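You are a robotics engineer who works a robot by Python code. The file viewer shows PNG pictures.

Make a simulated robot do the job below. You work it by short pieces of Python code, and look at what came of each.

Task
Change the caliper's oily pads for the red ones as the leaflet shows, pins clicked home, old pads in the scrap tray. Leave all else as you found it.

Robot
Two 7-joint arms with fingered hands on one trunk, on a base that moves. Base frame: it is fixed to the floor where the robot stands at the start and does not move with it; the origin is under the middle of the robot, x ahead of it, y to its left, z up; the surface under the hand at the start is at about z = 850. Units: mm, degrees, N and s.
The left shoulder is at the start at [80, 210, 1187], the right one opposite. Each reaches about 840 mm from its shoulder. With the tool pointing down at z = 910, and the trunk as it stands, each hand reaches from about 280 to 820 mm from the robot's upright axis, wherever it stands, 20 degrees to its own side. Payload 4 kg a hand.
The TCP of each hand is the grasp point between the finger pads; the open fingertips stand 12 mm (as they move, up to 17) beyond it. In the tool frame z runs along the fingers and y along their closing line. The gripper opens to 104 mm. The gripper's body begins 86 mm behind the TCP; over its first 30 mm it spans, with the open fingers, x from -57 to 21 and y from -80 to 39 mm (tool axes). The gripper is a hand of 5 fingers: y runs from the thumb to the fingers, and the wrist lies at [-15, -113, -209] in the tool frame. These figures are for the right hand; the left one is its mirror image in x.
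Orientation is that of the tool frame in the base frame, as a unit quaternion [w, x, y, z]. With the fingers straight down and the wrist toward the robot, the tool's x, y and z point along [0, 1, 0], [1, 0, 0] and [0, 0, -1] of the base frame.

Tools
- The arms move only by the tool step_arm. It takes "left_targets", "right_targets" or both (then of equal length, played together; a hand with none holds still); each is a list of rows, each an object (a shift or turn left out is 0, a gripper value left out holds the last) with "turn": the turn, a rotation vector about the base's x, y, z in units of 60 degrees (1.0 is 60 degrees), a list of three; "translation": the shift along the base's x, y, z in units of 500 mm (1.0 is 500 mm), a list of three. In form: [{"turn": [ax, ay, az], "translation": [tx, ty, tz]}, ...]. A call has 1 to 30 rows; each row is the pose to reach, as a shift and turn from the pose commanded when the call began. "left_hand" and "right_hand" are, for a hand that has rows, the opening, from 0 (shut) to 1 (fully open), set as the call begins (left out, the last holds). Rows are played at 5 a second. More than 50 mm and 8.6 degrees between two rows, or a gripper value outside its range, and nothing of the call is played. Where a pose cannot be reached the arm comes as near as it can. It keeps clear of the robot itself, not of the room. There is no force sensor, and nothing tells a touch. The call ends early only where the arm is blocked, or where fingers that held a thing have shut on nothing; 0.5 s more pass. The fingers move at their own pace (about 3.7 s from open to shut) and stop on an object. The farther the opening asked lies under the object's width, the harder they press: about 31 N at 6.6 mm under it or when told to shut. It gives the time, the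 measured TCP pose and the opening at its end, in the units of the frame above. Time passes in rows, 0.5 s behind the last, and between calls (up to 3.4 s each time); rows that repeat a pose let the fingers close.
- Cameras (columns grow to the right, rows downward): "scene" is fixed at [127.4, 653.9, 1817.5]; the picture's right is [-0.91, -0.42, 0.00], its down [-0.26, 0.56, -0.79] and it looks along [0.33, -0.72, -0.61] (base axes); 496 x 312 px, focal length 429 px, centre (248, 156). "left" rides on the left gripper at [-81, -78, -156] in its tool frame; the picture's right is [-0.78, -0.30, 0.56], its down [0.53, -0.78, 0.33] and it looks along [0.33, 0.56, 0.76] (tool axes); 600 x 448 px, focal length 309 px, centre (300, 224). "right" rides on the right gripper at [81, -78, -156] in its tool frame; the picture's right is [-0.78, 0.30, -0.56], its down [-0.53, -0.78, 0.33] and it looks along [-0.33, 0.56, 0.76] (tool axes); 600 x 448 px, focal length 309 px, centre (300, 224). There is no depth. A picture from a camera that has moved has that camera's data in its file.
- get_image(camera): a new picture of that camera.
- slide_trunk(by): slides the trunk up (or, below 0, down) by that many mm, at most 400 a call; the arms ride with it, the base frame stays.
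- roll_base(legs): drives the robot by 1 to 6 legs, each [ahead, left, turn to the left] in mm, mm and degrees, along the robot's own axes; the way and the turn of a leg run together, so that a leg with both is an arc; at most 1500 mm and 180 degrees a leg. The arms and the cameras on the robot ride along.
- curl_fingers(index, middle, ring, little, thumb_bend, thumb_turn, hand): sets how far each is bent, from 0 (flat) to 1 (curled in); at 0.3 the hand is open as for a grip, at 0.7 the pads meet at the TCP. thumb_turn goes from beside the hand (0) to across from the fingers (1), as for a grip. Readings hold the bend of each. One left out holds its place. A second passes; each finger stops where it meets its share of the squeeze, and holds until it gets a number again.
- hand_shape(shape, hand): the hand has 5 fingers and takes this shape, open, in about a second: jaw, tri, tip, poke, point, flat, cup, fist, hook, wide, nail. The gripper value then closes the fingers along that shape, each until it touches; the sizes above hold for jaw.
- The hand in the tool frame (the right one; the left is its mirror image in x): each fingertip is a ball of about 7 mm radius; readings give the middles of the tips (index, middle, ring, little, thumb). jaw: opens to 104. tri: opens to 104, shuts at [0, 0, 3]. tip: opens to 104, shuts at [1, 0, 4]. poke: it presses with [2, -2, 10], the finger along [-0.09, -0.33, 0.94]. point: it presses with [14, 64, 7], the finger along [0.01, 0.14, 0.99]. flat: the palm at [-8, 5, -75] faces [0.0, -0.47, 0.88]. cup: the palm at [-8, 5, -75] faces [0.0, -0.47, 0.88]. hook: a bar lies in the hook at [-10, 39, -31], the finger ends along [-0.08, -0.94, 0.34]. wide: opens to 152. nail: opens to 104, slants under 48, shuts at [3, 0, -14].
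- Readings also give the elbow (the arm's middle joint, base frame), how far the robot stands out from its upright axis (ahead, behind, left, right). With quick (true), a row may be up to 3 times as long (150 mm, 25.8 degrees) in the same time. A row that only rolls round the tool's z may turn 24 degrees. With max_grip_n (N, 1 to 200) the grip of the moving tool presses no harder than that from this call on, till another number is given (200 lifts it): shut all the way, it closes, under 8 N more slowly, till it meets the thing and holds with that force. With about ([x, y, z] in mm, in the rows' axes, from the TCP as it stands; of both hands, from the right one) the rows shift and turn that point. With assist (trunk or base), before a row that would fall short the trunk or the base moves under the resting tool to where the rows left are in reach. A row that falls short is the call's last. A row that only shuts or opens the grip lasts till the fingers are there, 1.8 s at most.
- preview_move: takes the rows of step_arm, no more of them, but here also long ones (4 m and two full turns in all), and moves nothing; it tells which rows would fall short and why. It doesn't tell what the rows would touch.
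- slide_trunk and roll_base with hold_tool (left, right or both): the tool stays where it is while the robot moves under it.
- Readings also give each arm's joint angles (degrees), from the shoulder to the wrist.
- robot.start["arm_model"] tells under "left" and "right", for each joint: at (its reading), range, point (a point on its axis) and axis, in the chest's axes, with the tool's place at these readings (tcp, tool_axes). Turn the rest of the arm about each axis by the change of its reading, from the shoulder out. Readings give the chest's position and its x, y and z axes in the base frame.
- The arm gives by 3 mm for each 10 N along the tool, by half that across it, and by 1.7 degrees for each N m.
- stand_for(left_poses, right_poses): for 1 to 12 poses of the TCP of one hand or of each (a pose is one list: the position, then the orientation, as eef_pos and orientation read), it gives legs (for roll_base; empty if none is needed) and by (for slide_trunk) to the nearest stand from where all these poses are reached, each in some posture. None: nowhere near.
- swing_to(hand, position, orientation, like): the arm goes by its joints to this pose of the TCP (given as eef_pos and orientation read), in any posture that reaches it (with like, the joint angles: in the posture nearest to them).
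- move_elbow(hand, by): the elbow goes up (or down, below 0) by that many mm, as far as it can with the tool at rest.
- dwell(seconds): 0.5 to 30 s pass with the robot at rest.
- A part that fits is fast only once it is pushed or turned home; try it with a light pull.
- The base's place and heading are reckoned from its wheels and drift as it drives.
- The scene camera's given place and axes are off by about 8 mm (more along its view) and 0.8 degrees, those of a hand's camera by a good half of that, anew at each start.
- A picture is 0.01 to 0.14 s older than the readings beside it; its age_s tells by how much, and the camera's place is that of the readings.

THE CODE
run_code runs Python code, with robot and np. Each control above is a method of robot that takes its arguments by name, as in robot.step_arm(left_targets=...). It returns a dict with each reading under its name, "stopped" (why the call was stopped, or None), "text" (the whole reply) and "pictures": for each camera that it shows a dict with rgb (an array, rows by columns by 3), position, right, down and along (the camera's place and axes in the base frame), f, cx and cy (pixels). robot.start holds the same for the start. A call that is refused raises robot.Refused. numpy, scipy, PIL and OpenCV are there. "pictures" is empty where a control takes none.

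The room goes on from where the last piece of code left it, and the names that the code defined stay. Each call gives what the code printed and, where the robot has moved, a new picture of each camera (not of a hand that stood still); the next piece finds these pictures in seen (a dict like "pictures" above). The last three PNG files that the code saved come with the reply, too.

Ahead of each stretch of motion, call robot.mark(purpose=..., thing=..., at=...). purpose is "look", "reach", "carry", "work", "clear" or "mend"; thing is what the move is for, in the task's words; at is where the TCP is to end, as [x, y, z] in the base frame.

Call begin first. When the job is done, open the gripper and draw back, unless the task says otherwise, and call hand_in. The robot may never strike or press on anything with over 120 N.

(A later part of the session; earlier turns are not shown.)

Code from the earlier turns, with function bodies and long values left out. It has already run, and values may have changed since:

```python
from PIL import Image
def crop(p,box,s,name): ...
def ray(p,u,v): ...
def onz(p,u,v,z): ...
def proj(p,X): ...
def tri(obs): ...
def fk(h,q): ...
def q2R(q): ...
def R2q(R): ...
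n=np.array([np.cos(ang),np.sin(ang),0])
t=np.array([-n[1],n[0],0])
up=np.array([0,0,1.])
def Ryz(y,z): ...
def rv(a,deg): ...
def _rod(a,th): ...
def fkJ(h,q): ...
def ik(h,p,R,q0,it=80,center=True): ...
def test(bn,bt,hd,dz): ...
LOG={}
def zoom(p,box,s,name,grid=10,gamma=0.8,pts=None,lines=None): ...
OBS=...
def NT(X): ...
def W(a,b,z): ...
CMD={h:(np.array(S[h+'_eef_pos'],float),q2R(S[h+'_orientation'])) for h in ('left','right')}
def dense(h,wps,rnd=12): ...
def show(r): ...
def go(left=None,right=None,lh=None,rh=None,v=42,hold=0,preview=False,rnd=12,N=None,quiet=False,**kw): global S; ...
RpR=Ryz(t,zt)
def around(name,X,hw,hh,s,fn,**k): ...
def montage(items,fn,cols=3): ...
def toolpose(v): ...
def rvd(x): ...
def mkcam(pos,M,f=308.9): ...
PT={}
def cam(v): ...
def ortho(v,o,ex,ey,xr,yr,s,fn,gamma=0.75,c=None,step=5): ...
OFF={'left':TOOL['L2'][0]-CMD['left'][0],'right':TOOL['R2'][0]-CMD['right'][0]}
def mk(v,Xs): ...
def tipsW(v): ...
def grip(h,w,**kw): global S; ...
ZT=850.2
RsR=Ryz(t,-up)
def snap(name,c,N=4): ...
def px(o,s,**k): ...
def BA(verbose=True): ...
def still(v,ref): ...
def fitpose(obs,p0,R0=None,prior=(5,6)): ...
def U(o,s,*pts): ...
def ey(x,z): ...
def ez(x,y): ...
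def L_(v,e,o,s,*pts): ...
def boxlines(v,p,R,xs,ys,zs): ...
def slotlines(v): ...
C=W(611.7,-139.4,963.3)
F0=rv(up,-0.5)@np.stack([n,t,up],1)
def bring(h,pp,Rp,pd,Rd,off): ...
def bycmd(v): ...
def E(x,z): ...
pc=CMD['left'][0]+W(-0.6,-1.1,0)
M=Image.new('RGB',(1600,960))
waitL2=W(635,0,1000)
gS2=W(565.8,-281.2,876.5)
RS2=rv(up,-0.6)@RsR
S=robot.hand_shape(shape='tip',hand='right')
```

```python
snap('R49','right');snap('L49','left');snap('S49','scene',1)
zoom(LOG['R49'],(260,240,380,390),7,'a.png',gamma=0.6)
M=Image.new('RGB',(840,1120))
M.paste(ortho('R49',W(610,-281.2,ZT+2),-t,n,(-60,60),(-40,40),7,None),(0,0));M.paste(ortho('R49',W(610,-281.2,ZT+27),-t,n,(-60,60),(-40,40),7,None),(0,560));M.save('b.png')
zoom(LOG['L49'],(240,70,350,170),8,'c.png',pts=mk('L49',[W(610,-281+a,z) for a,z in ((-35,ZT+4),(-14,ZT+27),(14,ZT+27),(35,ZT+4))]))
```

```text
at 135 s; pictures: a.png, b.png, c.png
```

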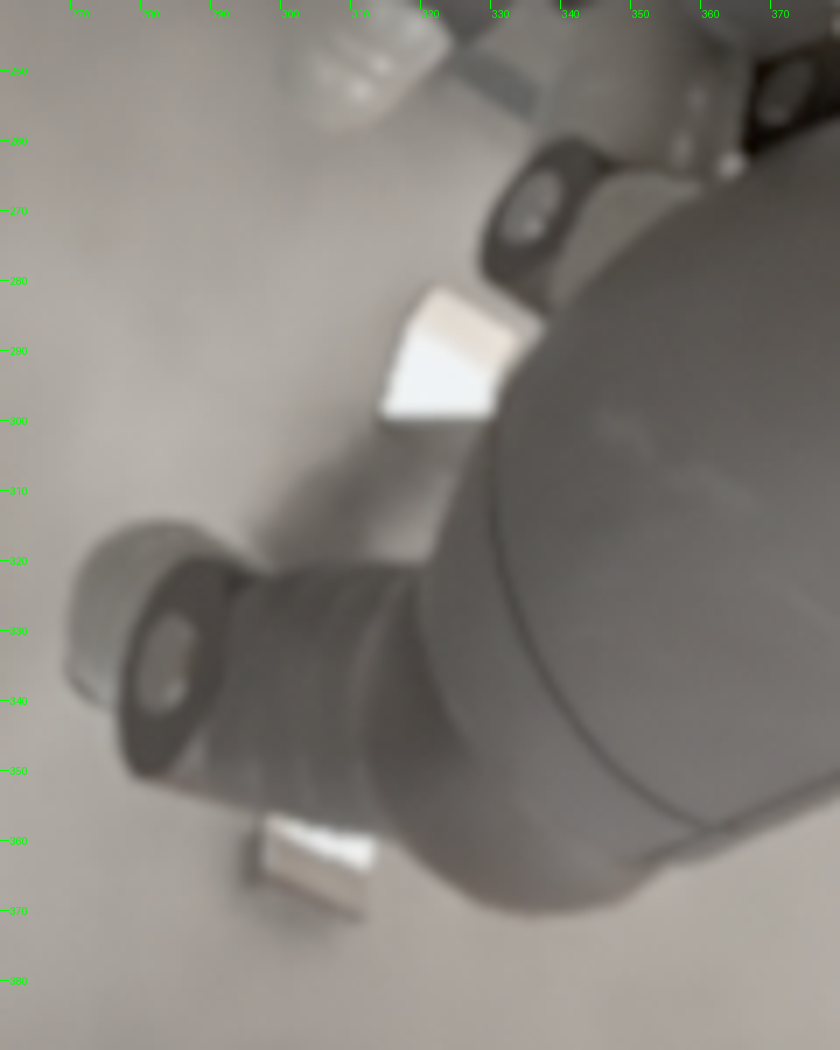

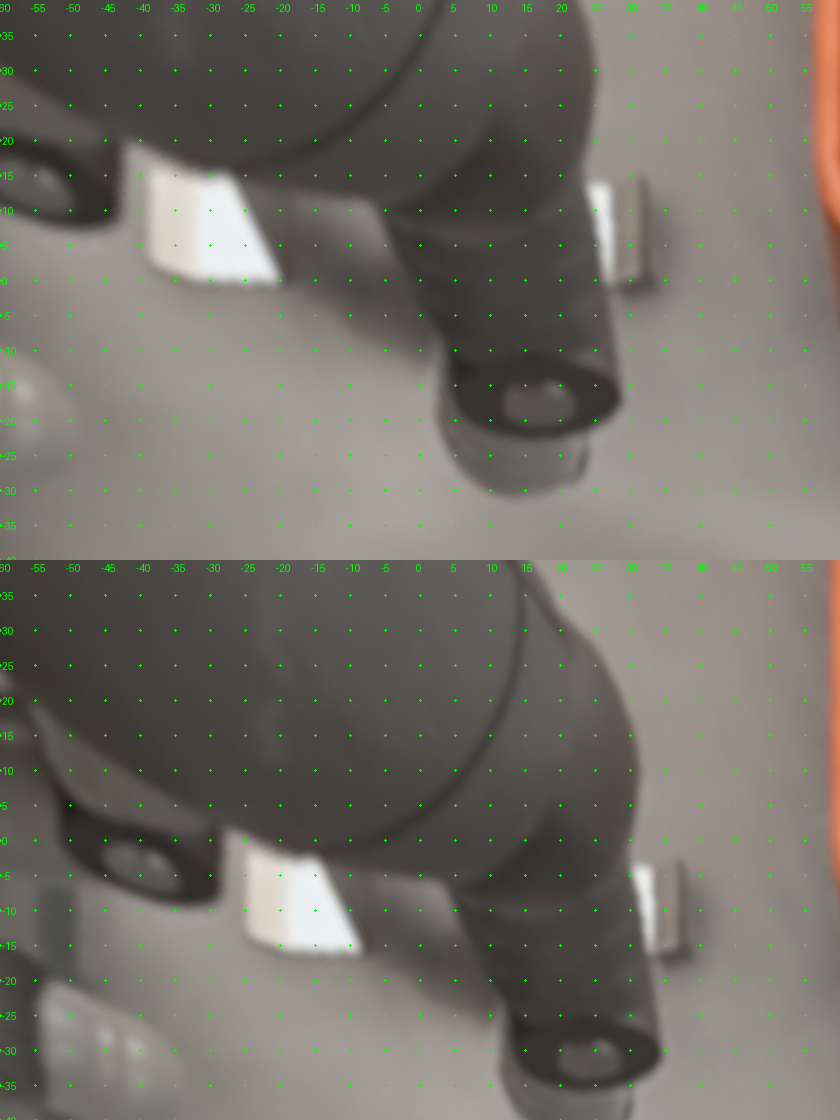

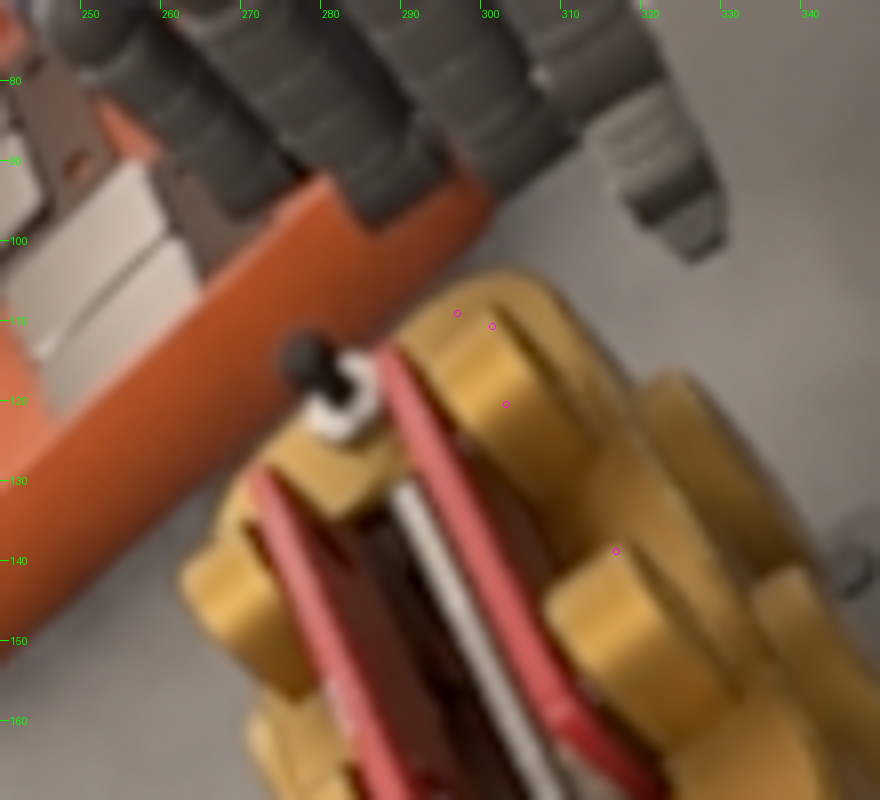

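```python
OBS['L48']=px((216,58),6,hex=(587,767),nip=(372,337),bNL=(1058,948),bNR=(779,497))
gS2=W(616.8,-278.9,876.5)
robot.mark(purpose="reach",thing="spring",at=gS2.tolist())
OFF['right']=toolpose('R49')[0]-CMD['right'][0]
go(right=[(gS2+18*up-OFF['right'],None),(gS2-OFF['right'],None)],v=18,rnd=8)
snap('R50','right')
ortho('R50',gS2+0.7*up,-t,n,(-50,50),(-30,30),8,'a.png')
montage([('R15',(285,295),65,4),('R50',(285,295),65,4)],'b.png',2)
```

```text
t 136.0 stopped None
  left NT [ 632.09    5.47 1002.4 ] dev [-2.91  5.47  2.4 ] [-0.14  0.09 -0.13] w 10.4 tips [-8.8, 11.9, 3.8] [0.4, -12.1, 2.9] q [ 33.  59. -75.  62.  90. -73. -70.]
  right NT [ 616.25 -280.09  876.9 ] dev [-1.32 -0.32  0.32] [ 0.07 -0.34 -0.  ] w 41.7 tips [0.5, 28.1, 4.3] [-0.1, -28.8, 4.2] q [ 32.  41. -51.  46.  70. -77. -95.]
at 136 s; pictures: scene, right, a.png, b.png
```

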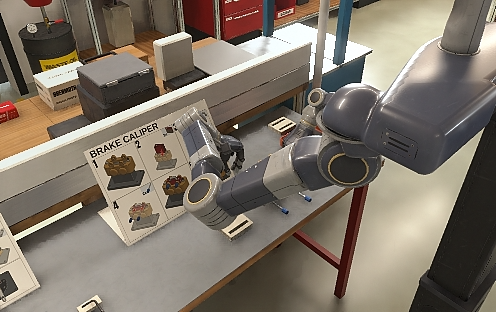

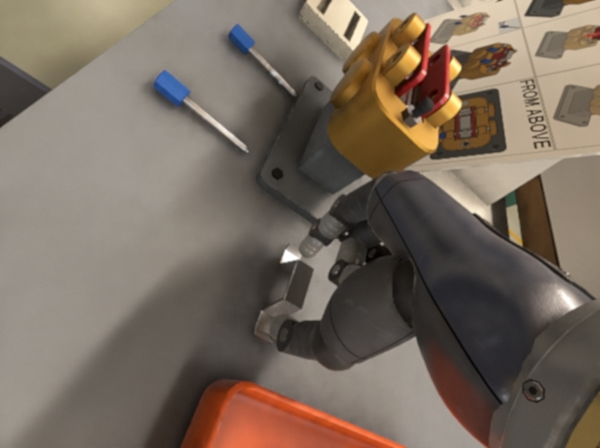

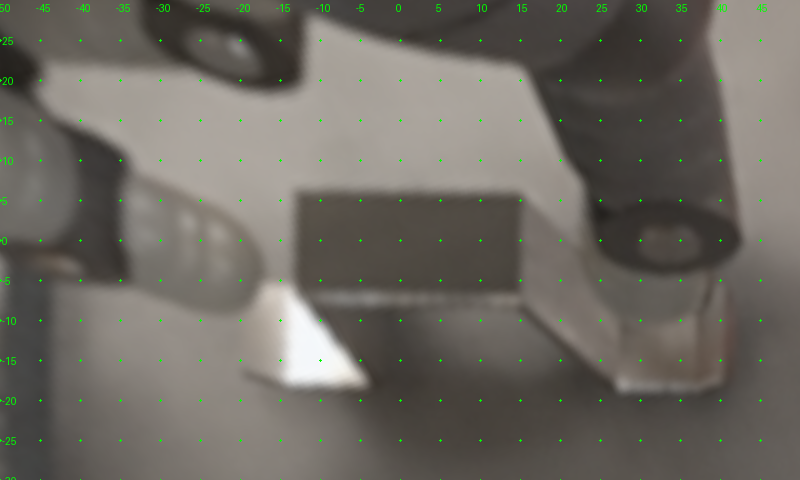

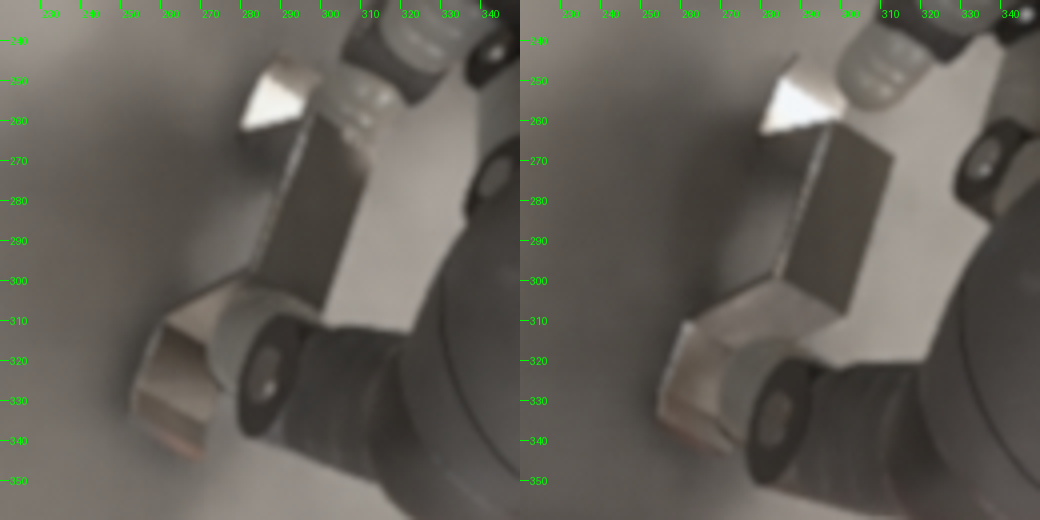

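```python
grip('right',0,max_grip_n=8)
robot.mark(purpose="carry",thing="spring",at=(C+16.3*up).tolist())
OFF['right']=W(-1.0,1.5,0.2)
q=C+52*up-OFF['right']
go(right=[(np.r_[CMD['right'][0][:2],q[2]+6],None),(q+4*up-20*t,None),(q,None)],v=30,rnd=25)
snap('R51','right');snap('L51','left');print(NT(toolpose('R51')[0]-CMD['right'][0]))
around('R51',C-20*n-20*up,110,100,6,'a.png',pts=mk('R51',[PT[k] for k in ('hex','nip','bNL','bNR')]))
BA(False);still('L51','L48')
ortho('L51',C+35*t,-F0[:,0],up,(-40,45),(-25,85),9,'b.png')
montage([('R14',(275,295),75,4),('R51',(275,295),75,4)],'c.png',2)
```

```text
t 137.5 stopped None
  left NT [ 631.84    5.03 1002.4 ] dev [-3.16  5.03  2.4 ] [-0.14  0.09 -0.13] w 10.4 tips [-8.8, 11.9, 3.8] [0.4, -12.1, 2.9] q [ 33.  59. -75.  62.  90. -73. -70.]
  right NT [ 615.97 -280.21  876.8 ] dev [-1.6  -0.44  0.22] [ 0.07 -0.34 -0.  ] w 29.3 tips [1.2, 19.2, 3.7] [-0.5, -21.5, 2.4] q [ 32.  41. -51.  46.  70. -77. -95.]
t 140.4 stopped None
  left NT [ 631.86    5.48 1002.4 ] dev [-3.14  5.48  2.4 ] [-0.25  0.07 -0.13] w 10.4 tips [-8.8, 11.9, 3.8] [0.4, -12.1, 2.9] q [ 33.  59. -75.  62.  90. -73. -70.]
  right NT [ 611.13 -140.53 1017.6 ] dev [-1.57  0.37  2.5 ] [-0.04 -0.36 -0.  ] w 27.0 tips [0.2, 20.1, 3.7] [1.1, -20.2, 2.8] q [ 22.  46. -52.  70.  68. -82. -61.]
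[-1.13  0.68  1.8 ]
a.png origin (np.int64(115), np.int64(186)) scale 6
cost 72.6191229592441 mounts [0.14 2.32 2.39 0.2  0.28 0.68] [ 3.88 -0.92 -3.59 -0.31  0.01  0.24] off [-1.87  1.89  1.73] [-1.49  2.1   2.04]
at 140 s; pictures: scene, right, a.png, b.png, c.png
```

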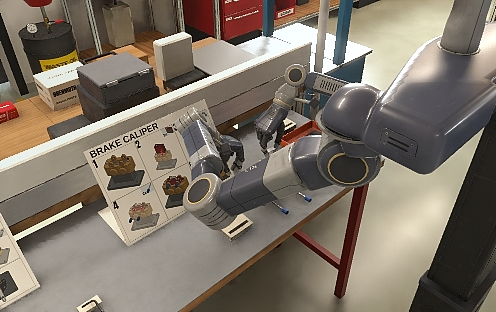

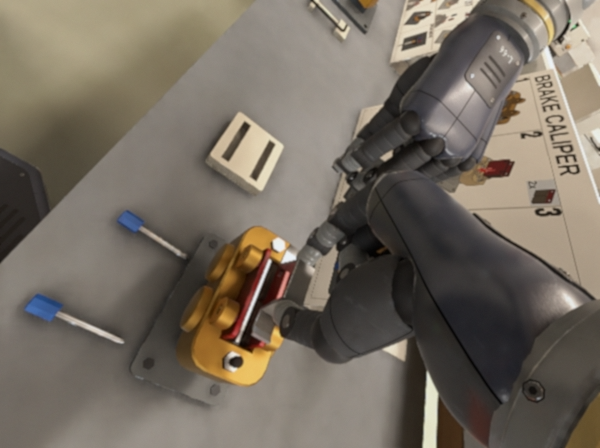

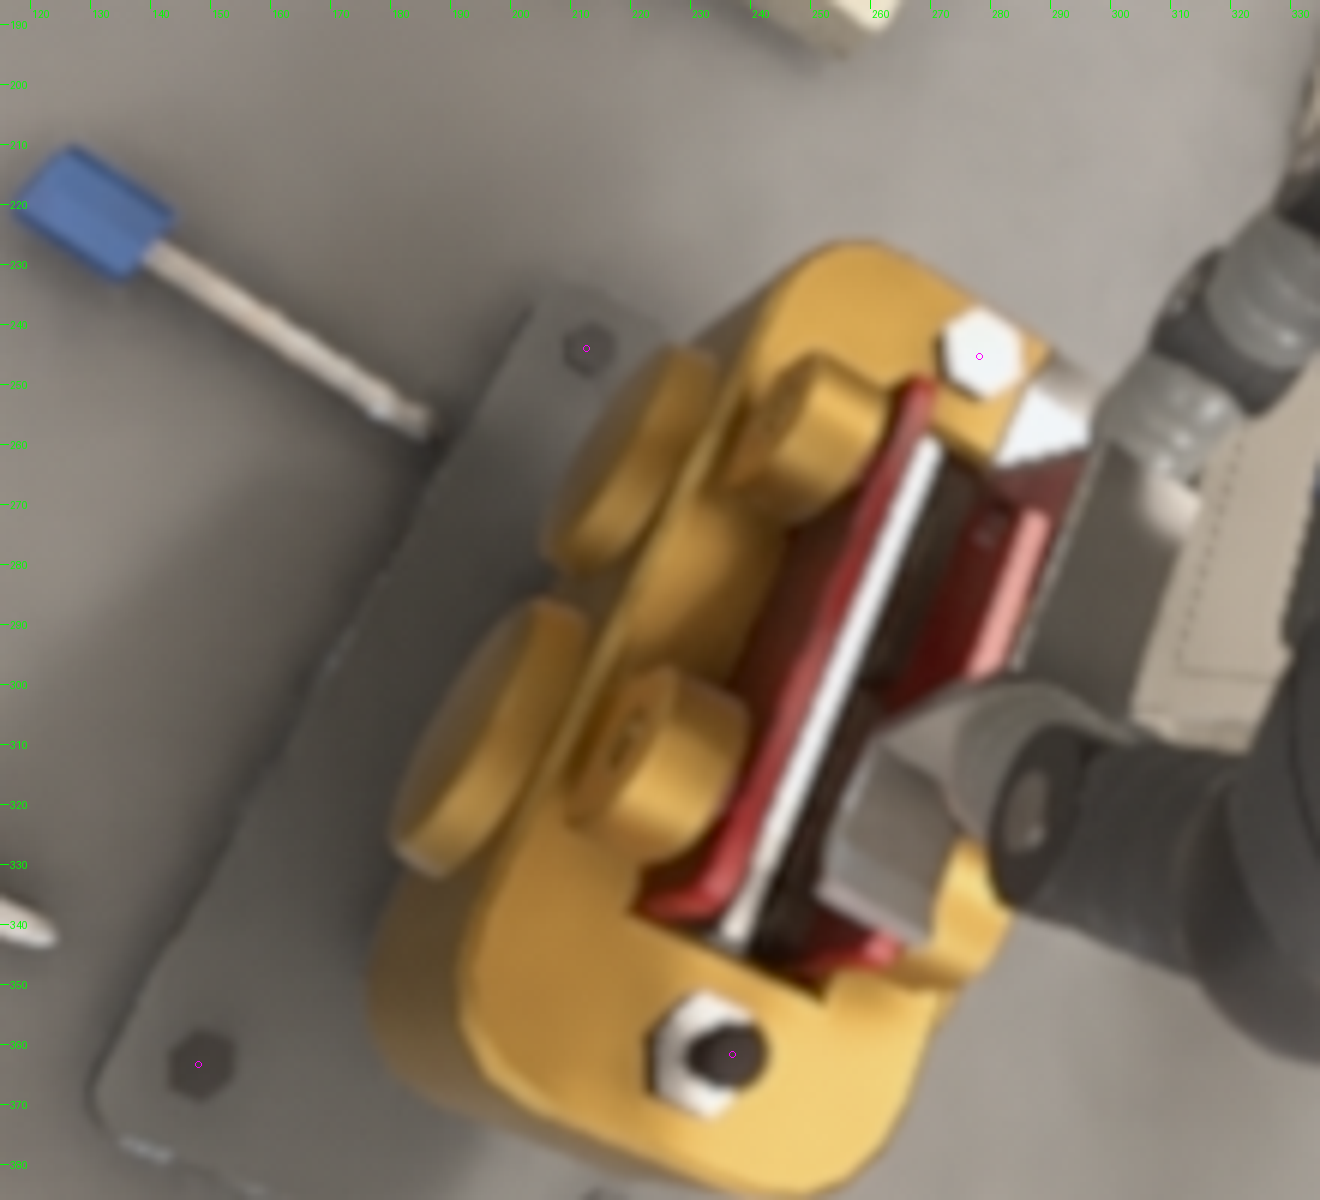

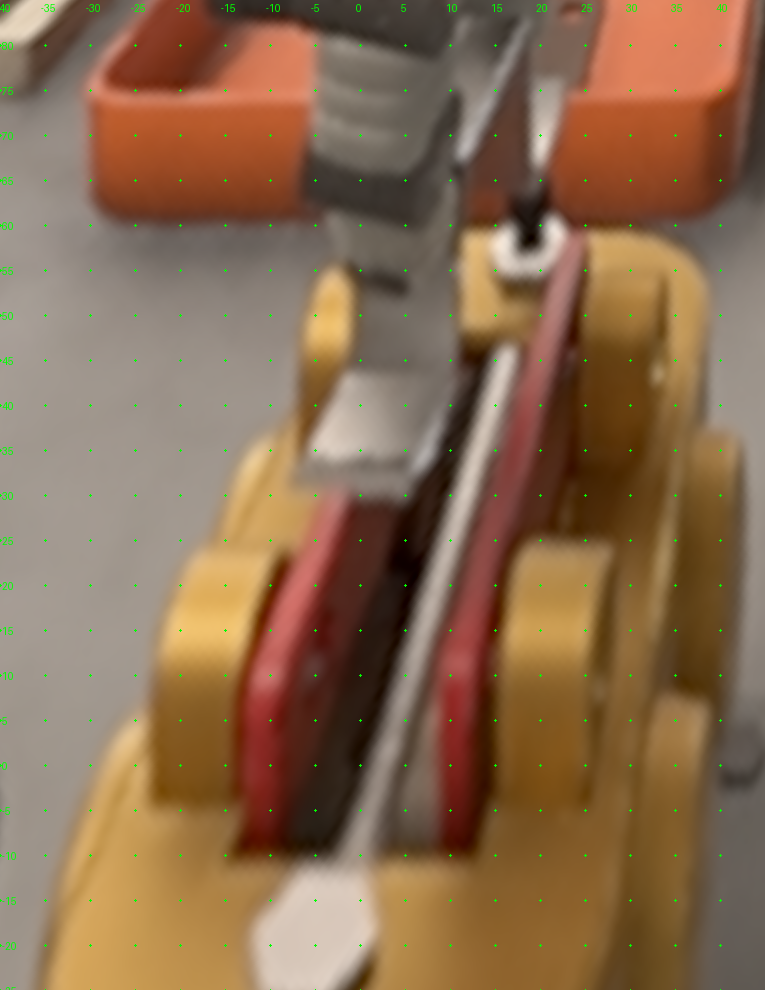

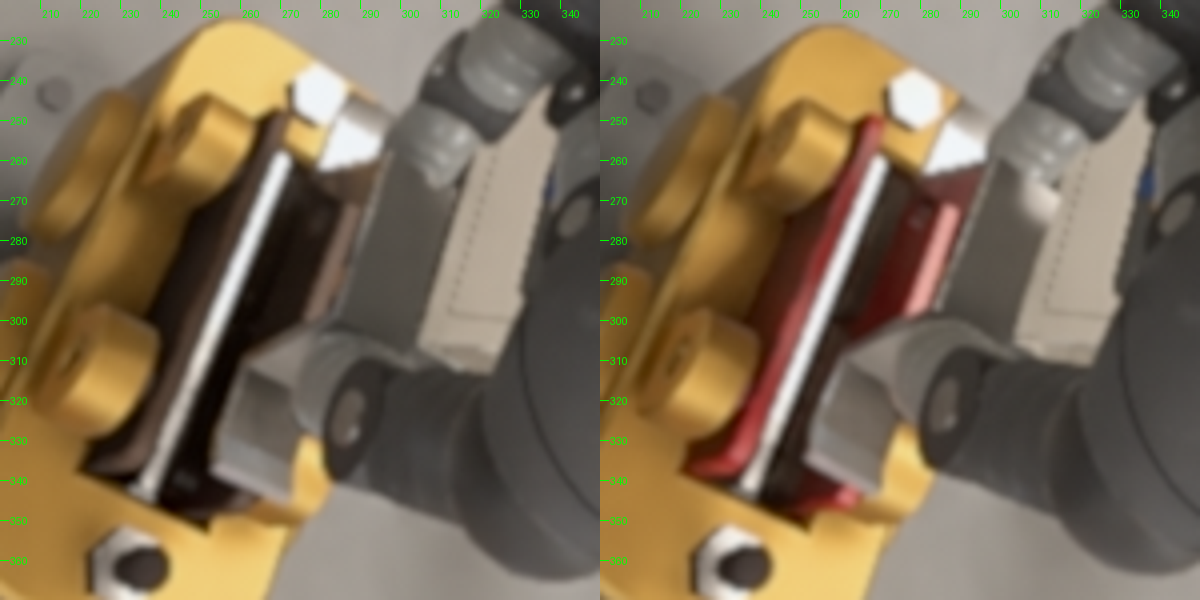

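```python
OBS['R51']=px((115,186),6,hex=(982,352),nip=(733,1056),bNL=(589,347),bNR=(204,1063));LOG['R51'].pop('cmd',None)
pc=CMD['right'][0]+W(0.2,0.7,0);Rc=rv(up,1.0)@CMD['right'][1]
go(right=[(pc-12*up,Rc),(pc-36.6*up,Rc)],v=8,rnd=4)
snap('R52','right');snap('L52','left');still('L52','L48');print(NT(toolpose('R52')[0]-C))
ortho('L52',C+35*t,-F0[:,0],up,(-40,45),(-25,85),9,'b.png')
montage([('R13',(280,295),75,4),('R52',(280,295),75,4)],'c.png',2)
```

```text
t 142.2 stopped None
  left NT [ 631.77    5.44 1002.5 ] dev [-3.23  5.44  2.5 ] [-0.25  0.07 -0.13] w 10.4 tips [-8.8, 11.9, 3.8] [0.4, -12.1, 2.9] q [ 33.  59. -75.  62.  90. -73. -70.]
  right NT [ 612.81 -140.9   981.1 ] dev [-0.09 -0.7   2.6 ] [ 0.18 -0.31 -0.28] w 27.3 tips [-0.2, 19.4, 4.3] [0.1, -20.9, 3.2] q [ 21.  44. -54.  65.  68. -78. -66.]
[ 0.7  -1.05 17.4 ]
at 142 s; pictures: scene, right, b.png, c.png
```

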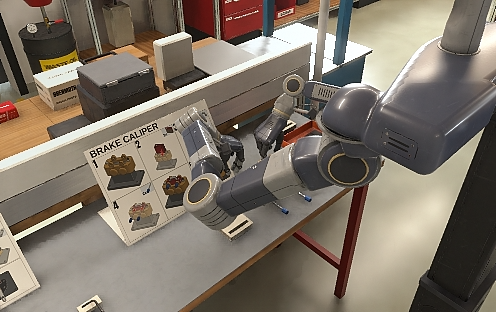

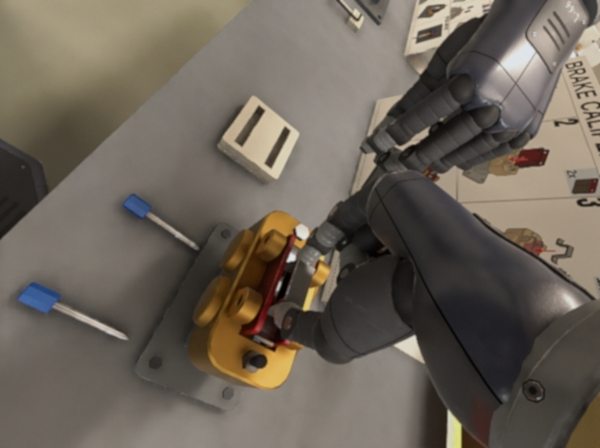

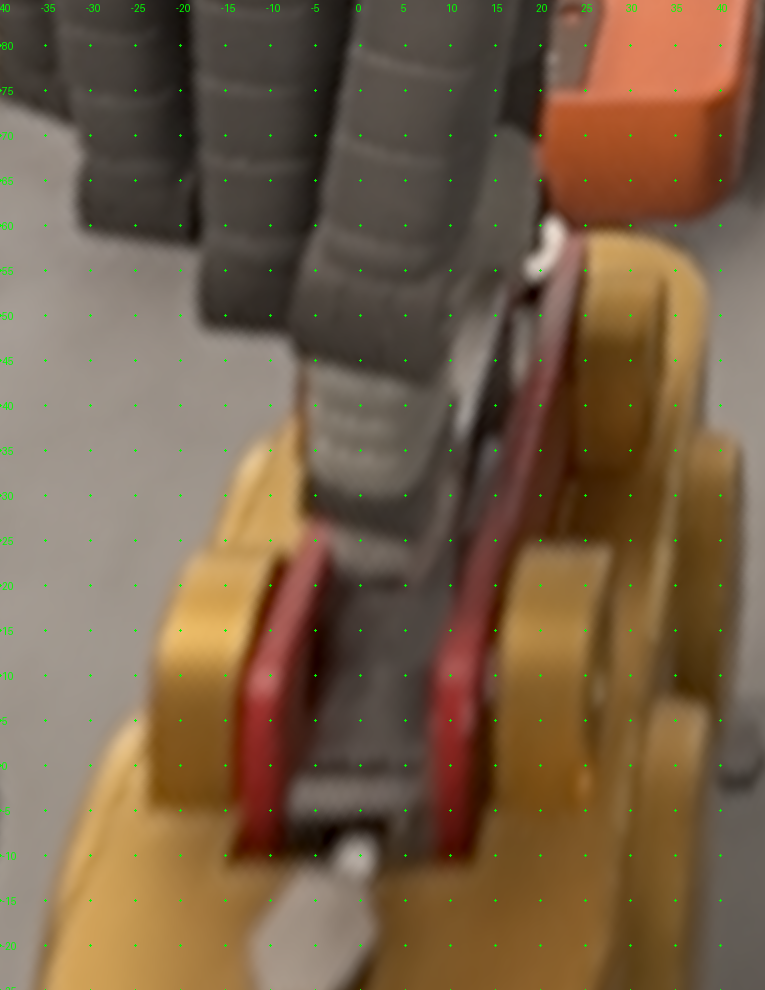

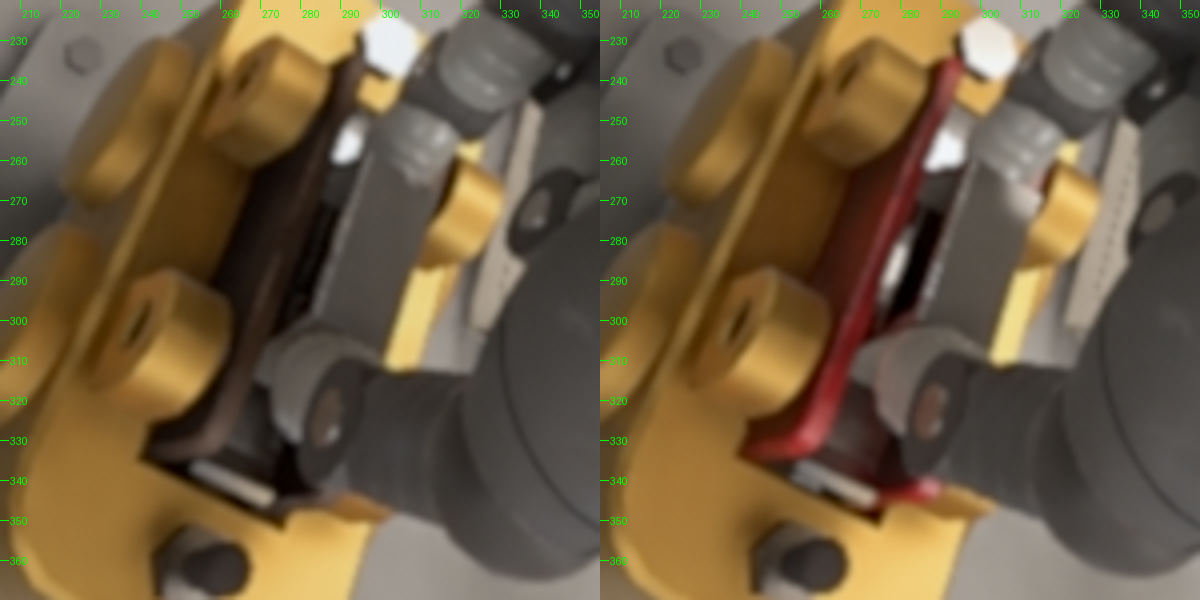

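```python
robot.mark(purpose="clear",thing="spring",at=(C+50*up).tolist())
grip('right',38)
BA(False);still('L52','L48');print({k:NT(PT[k]) for k in ('hex','nip','hL','hR','bNR')})
M=Image.new('RGB',(1680,1260))
for k,v in enumerate(('R51','L48','R34','L37')): M.paste(ortho(v,W(520,-140,ZT+7.2),-t,n,(-70,70),(-50,55),6,None,step=10),((k%2)*840,(k//2)*630))
M.save('a.png')
```

```text
t 143.7 stopped None
  left NT [ 631.9     5.39 1002.3 ] dev [-3.1   5.39  2.3 ] [-0.14  0.09 -0.13] w 10.4 tips [-8.8, 11.9, 3.8] [0.4, -12.1, 2.9] q [ 33.  59. -75.  62.  90. -73. -70.]
  right NT [ 612.48 -139.62  979.4 ] dev [-0.42  0.58  0.9 ] [ 0.18 -0.31 -0.28] w 37.7 tips [0.5, 25.6, 3.9] [0.4, -26.1, 2.7] q [ 21.  44. -54.  65.  68. -78. -66.]
cost 74.57637044784101 mounts [0.   2.3  2.39 0.2  0.3  0.68] [ 3.85 -0.9  -3.57 -0.31  0.03  0.24] off [-1.86  1.89  1.73] [-1.5   2.11  2.09]
{'hex': array([612.27, -90.66, 958.62]), 'nip': array([ 611.29, -188.12,  967.81]), 'hL': array([ 568.03, -116.13,  963.36]), 'hR': array([ 567.41, -161.84,  963.27]), 'bNR': array([ 578.43, -201.6 ,  863.01])}
at 144 s; pictures: scene, right, a.png
```

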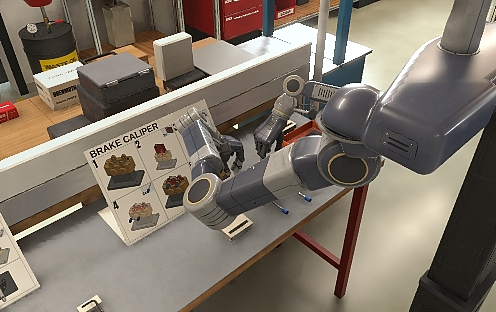

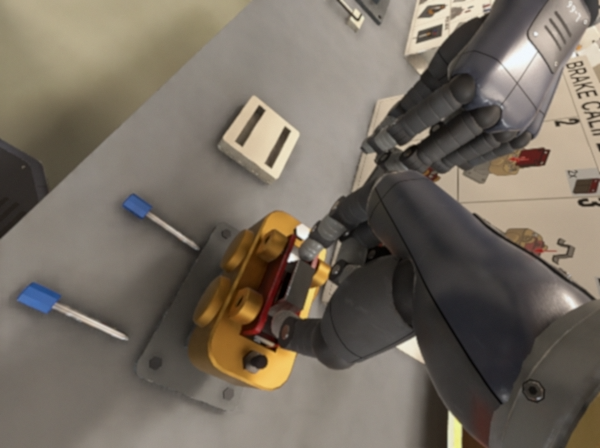

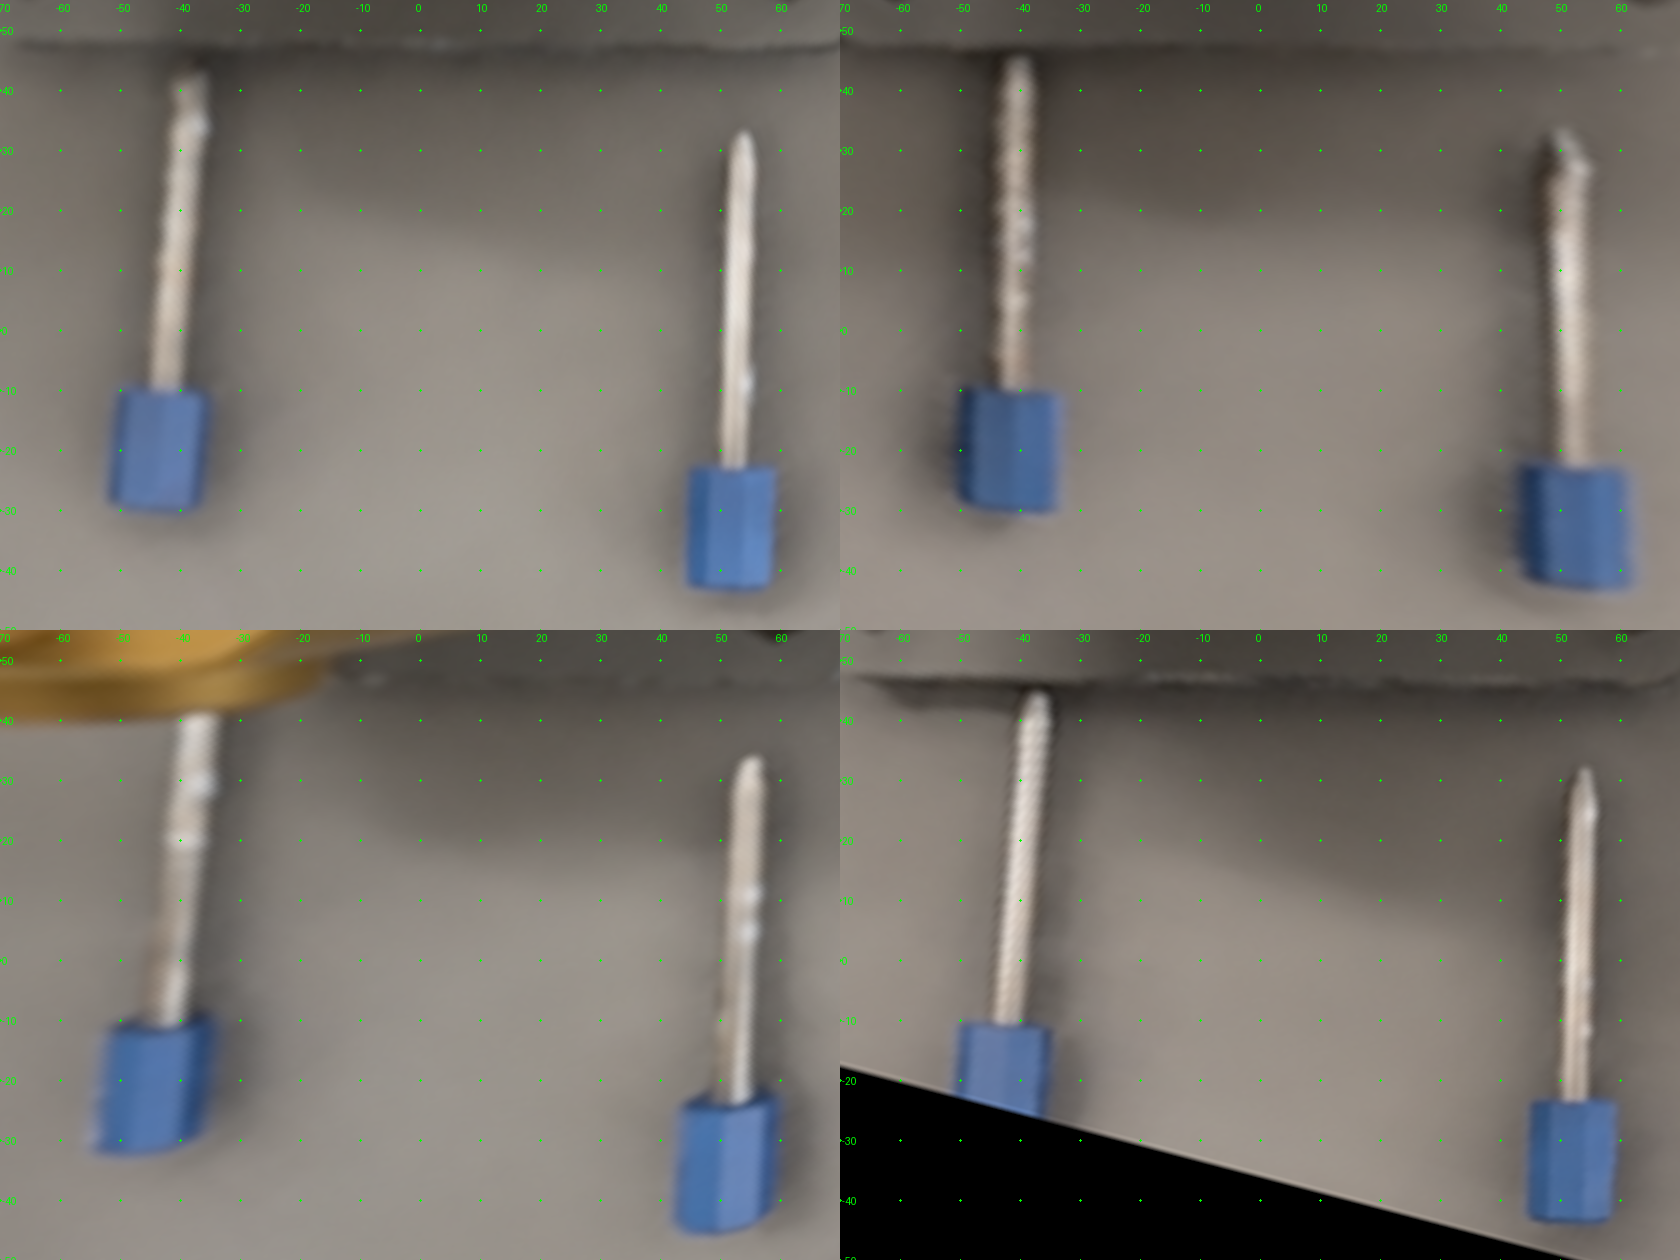

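```python
hdR=W(487,-191.8,857.4);RgR=rv(up,-1.5)@rv(t,4.7)@RpR
gR2=hdR-1.0*n+0.5*up-3.7*RgR[:,2]
OFF['right']=W(-1.0,0.3,1.2)
robot.mark(purpose="reach",thing="right pin",at=gR2.tolist())
go(right=[(CMD['right'][0]+34*up,None),(W(520,-180,1000),rv(t,-12)@RsR),(gR2+50*up-OFF['right'],RgR),(gR2+20*up-OFF['right'],RgR)],v=34,rnd=16)
snap('R53','right');snap('L53','left');still('L53','L48');print(NT(toolpose('R53')[0]-CMD['right'][0]))
zoom(LOG['R53'],(200,170,400,380),5,'a.png',pts=mk('R53',[hdR-9.7*n+0.8*up,hdR+9.7*n-0.8*up,W(500-9.7,-96.4,858.2)]))
around('L53',C-50*n-35*up,110,80,6,'b.png',pts=mk('L53',[PT[k] for k in ('hex','nip','sNL','sNR','sFL','sFR')]+[hdR]+list(tipsW('R53'))))
```

```text
t 146.3 stopped None
  left NT [ 631.83    4.81 1001.2 ] dev [-3.17  4.81  1.2 ] [-0.25  0.07 -0.13] w 10.4 tips [-8.8, 11.9, 3.8] [0.4, -12.1, 2.9] q [ 33.  59. -75.  62.  90. -73. -71.]
  right NT [ 484.78 -190.48  881.7 ] dev [-0.94  1.58  1.53] [ 0.32 -0.41 -0.16] w 37.9 tips [0.5, 25.6, 3.9] [0.4, -26.1, 2.7] q [  68.  -16.  -54.   94.   29.  -78. -116.]
[-1.38  1.52  1.57]
b.png origin (np.int64(247), np.int64(53)) scale 6
at 146 s; pictures: scene, right, a.png, b.png
```

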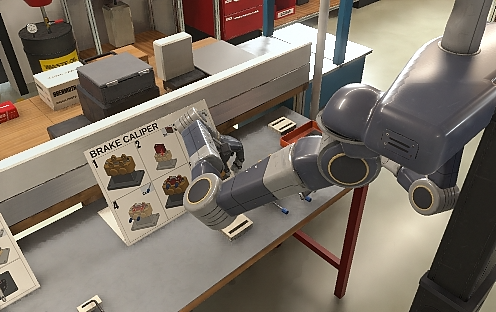

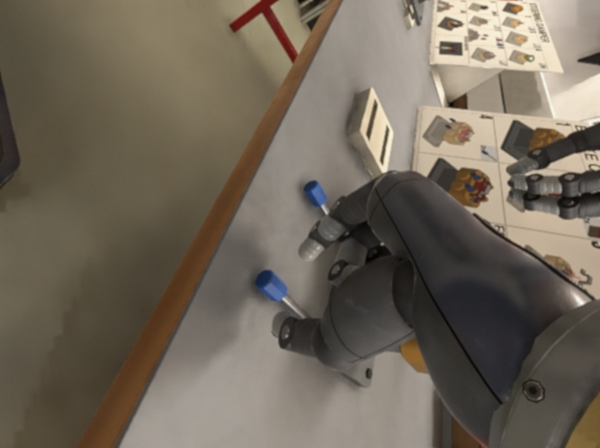

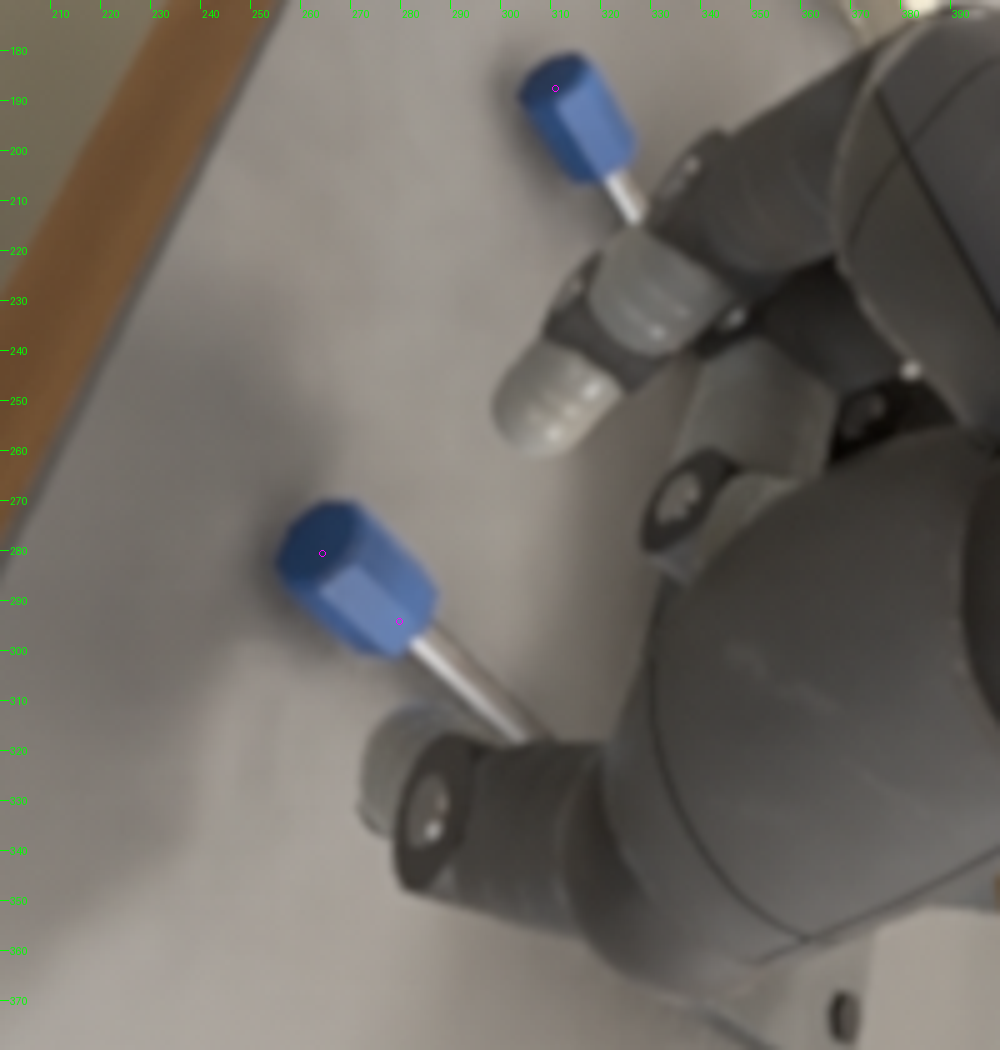

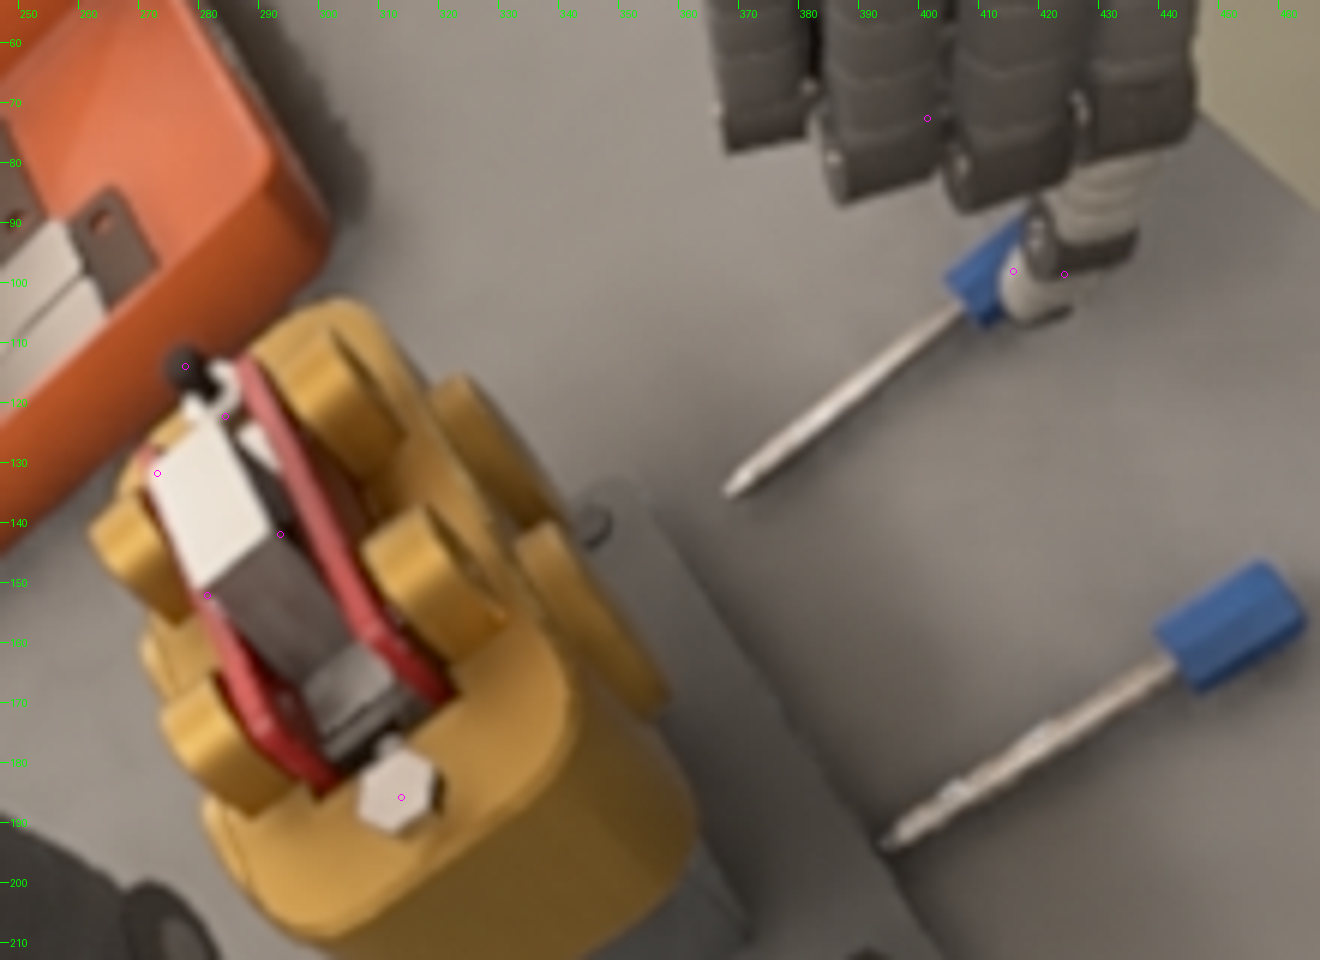

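```python
go(right=[(gR2-OFF['right']+W(0,0.3,0),None)],rh=20,v=6)
snap('R54','right');snap('L54','left');print(NT(toolpose('R54')[0]-CMD['right'][0]))
grip('right',0,max_grip_n=14)
snap('R55','right');snap('L55','left');print(NT(toolpose('R55')[0]-CMD['right'][0]))
robot.mark(purpose="carry",thing="right pin",at=(C-23*t-37*n+3*up).tolist())
r=go(right=[(CMD['right'][0]+14*up,None)],v=6)
snap('R56','right');snap('L56','left')
montage([('R54',(298,287),32,7),('R55',(298,287),32,7),('R56',(298,287),32,7),('L54',(395,110),32,7),('L55',(395,110),32,7),('L56',(395,110),32,7)],'a.png',3)
```

```text
t 147.6 stopped None
  left NT [ 631.77    4.68 1001.3 ] dev [-3.23  4.68  1.3 ] [-0.25  0.07 -0.13] w 10.4 tips [-8.8, 11.9, 3.8] [0.4, -12.1, 2.9] q [ 33.  59. -75.  62.  90. -73. -71.]
  right NT [ 486.25 -190.61  861.9 ] dev [0.53 1.16 1.73] [ 0.34 -0.41 -0.27] w 23.4 tips [0.1, 16.7, 3.5] [0.2, -18.3, 2.8] q [  69.  -16.  -54.   90.   30.  -75. -118.]
[0.52 1.27 1.71]
t 148.5 stopped None
  left NT [ 631.73    4.77 1001.2 ] dev [-3.27  4.77  1.2 ] [-0.25  0.07 -0.13] w 10.4 tips [-8.8, 11.9, 3.8] [0.4, -12.1, 2.9] q [ 33.  59. -75.  62.  90. -73. -71.]
  right NT [ 486.09 -190.24  861.4 ] dev [0.38 1.52 1.23] [ 0.34 -0.41 -0.27] w 18.2 tips [1.4, 11.9, 2.9] [-0.5, -12.2, 2.3] q [  69.  -16.  -54.   90.   30.  -75. -118.]
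[0.27 1.64 1.06]
t 150.2 stopped None
  left NT [ 631.91    4.62 1001.2 ] dev [-3.09  4.62  1.2 ] [-0.25  0.07 -0.13] w 10.4 tips [-8.8, 11.9, 3.8] [0.4, -12.1, 2.9] q [ 33.  59. -75.  62.  90. -73. -71.]
  right NT [ 485.86 -191.98  873.5 ] dev [ 0.14 -0.21 -0.67] [ 0.32 -0.3  -0.27] w 15.7 tips [1.4, 11.9, 2.9] [-0.2, -13.1, 2.2] q [  68.  -16.  -54.   93.   30.  -77. -117.]
at 150 s; pictures: scene, right, a.png
```

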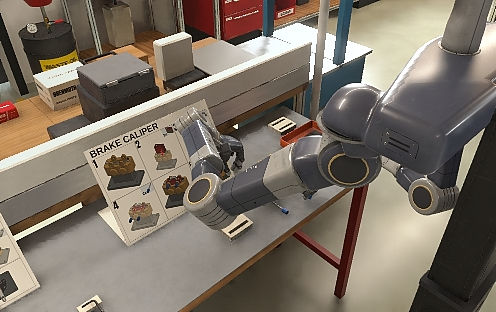

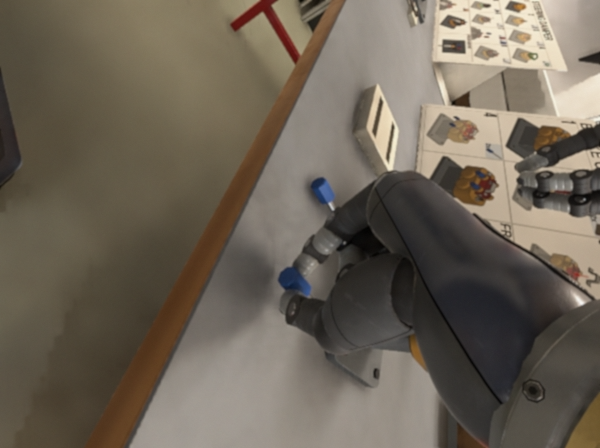

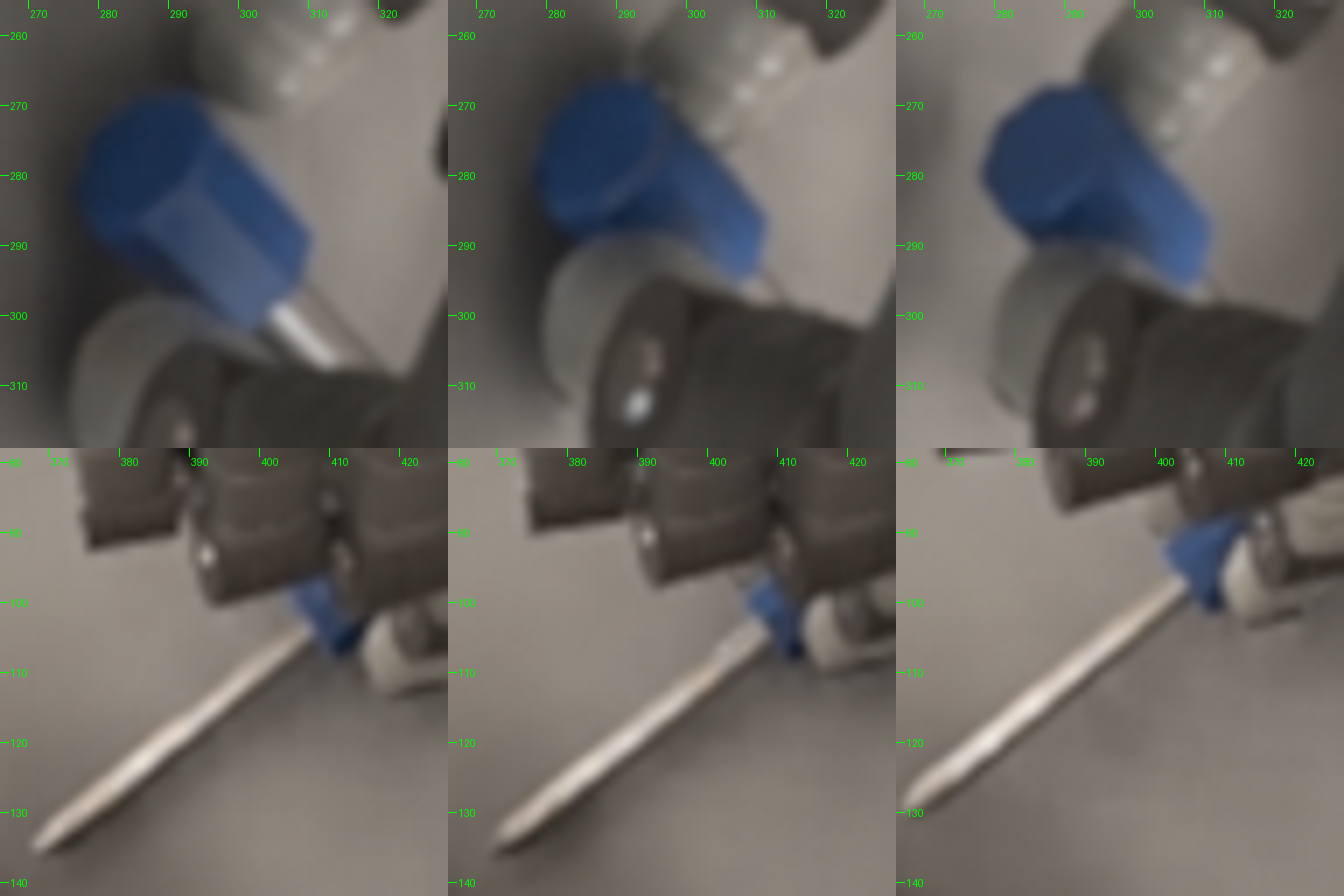

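```python
ax=F0[:,0];ay=F0[:,1]
RiR=rv(up,-0.5)@RpR
def tcp_for(side,tipx,R): return C+side*23*ay+(tipx-66-1)*ax+0.5*up-3.7*R[:,2]
OFF['right']=W(-0.6,0.6,0.4)
q=tcp_for(-1,-33,RiR)-OFF['right']
go(right=[(q-18*ax-6*up,RiR),(q,RiR)],v=24,rnd=10)
snap('R57','right',8);snap('L57','left',8);print(NT(toolpose('R57')[0]-CMD['right'][0]))
axis=[C-23*ay+a*ax for a in (-25,-33,-33-56,-33-75.5)]
around('R57',C-25*n-40*up,110,100,6,'a.png',pts=mk('R57',[PT[k] for k in ('bNL','bNR','bFR','nip')]+axis))
zoom(LOG['L57'],(260,40,420,230),7,'b.png',pts=proj(cam('L48'),np.array([PT[k] for k in ('bNL','bNR','hex','nip')]+axis)))
```

```text
t 152.0 stopped None
  left NT [ 631.72    4.55 1001.4 ] dev [-3.28  4.55  1.4 ] [-0.14  0.09 -0.13] w 10.4 tips [-8.8, 11.9, 3.8] [0.4, -12.1, 2.9] q [ 33.  59. -75.  62.  90. -73. -71.]
  right NT [ 509.15 -162.13  968.4 ] dev [-1.39 -0.02  1.65] [ 0.16 -0.11 -0.28] w 15.7 tips [1.4, 11.9, 2.9] [-0.2, -13.1, 2.2] q [ 71. -10. -71. 106.  29. -81. -99.]
[-0.76  0.19  1.78]
a.png origin (np.int64(194), np.int64(200)) scale 6
at 152 s; pictures: scene, right, a.png, b.png
```

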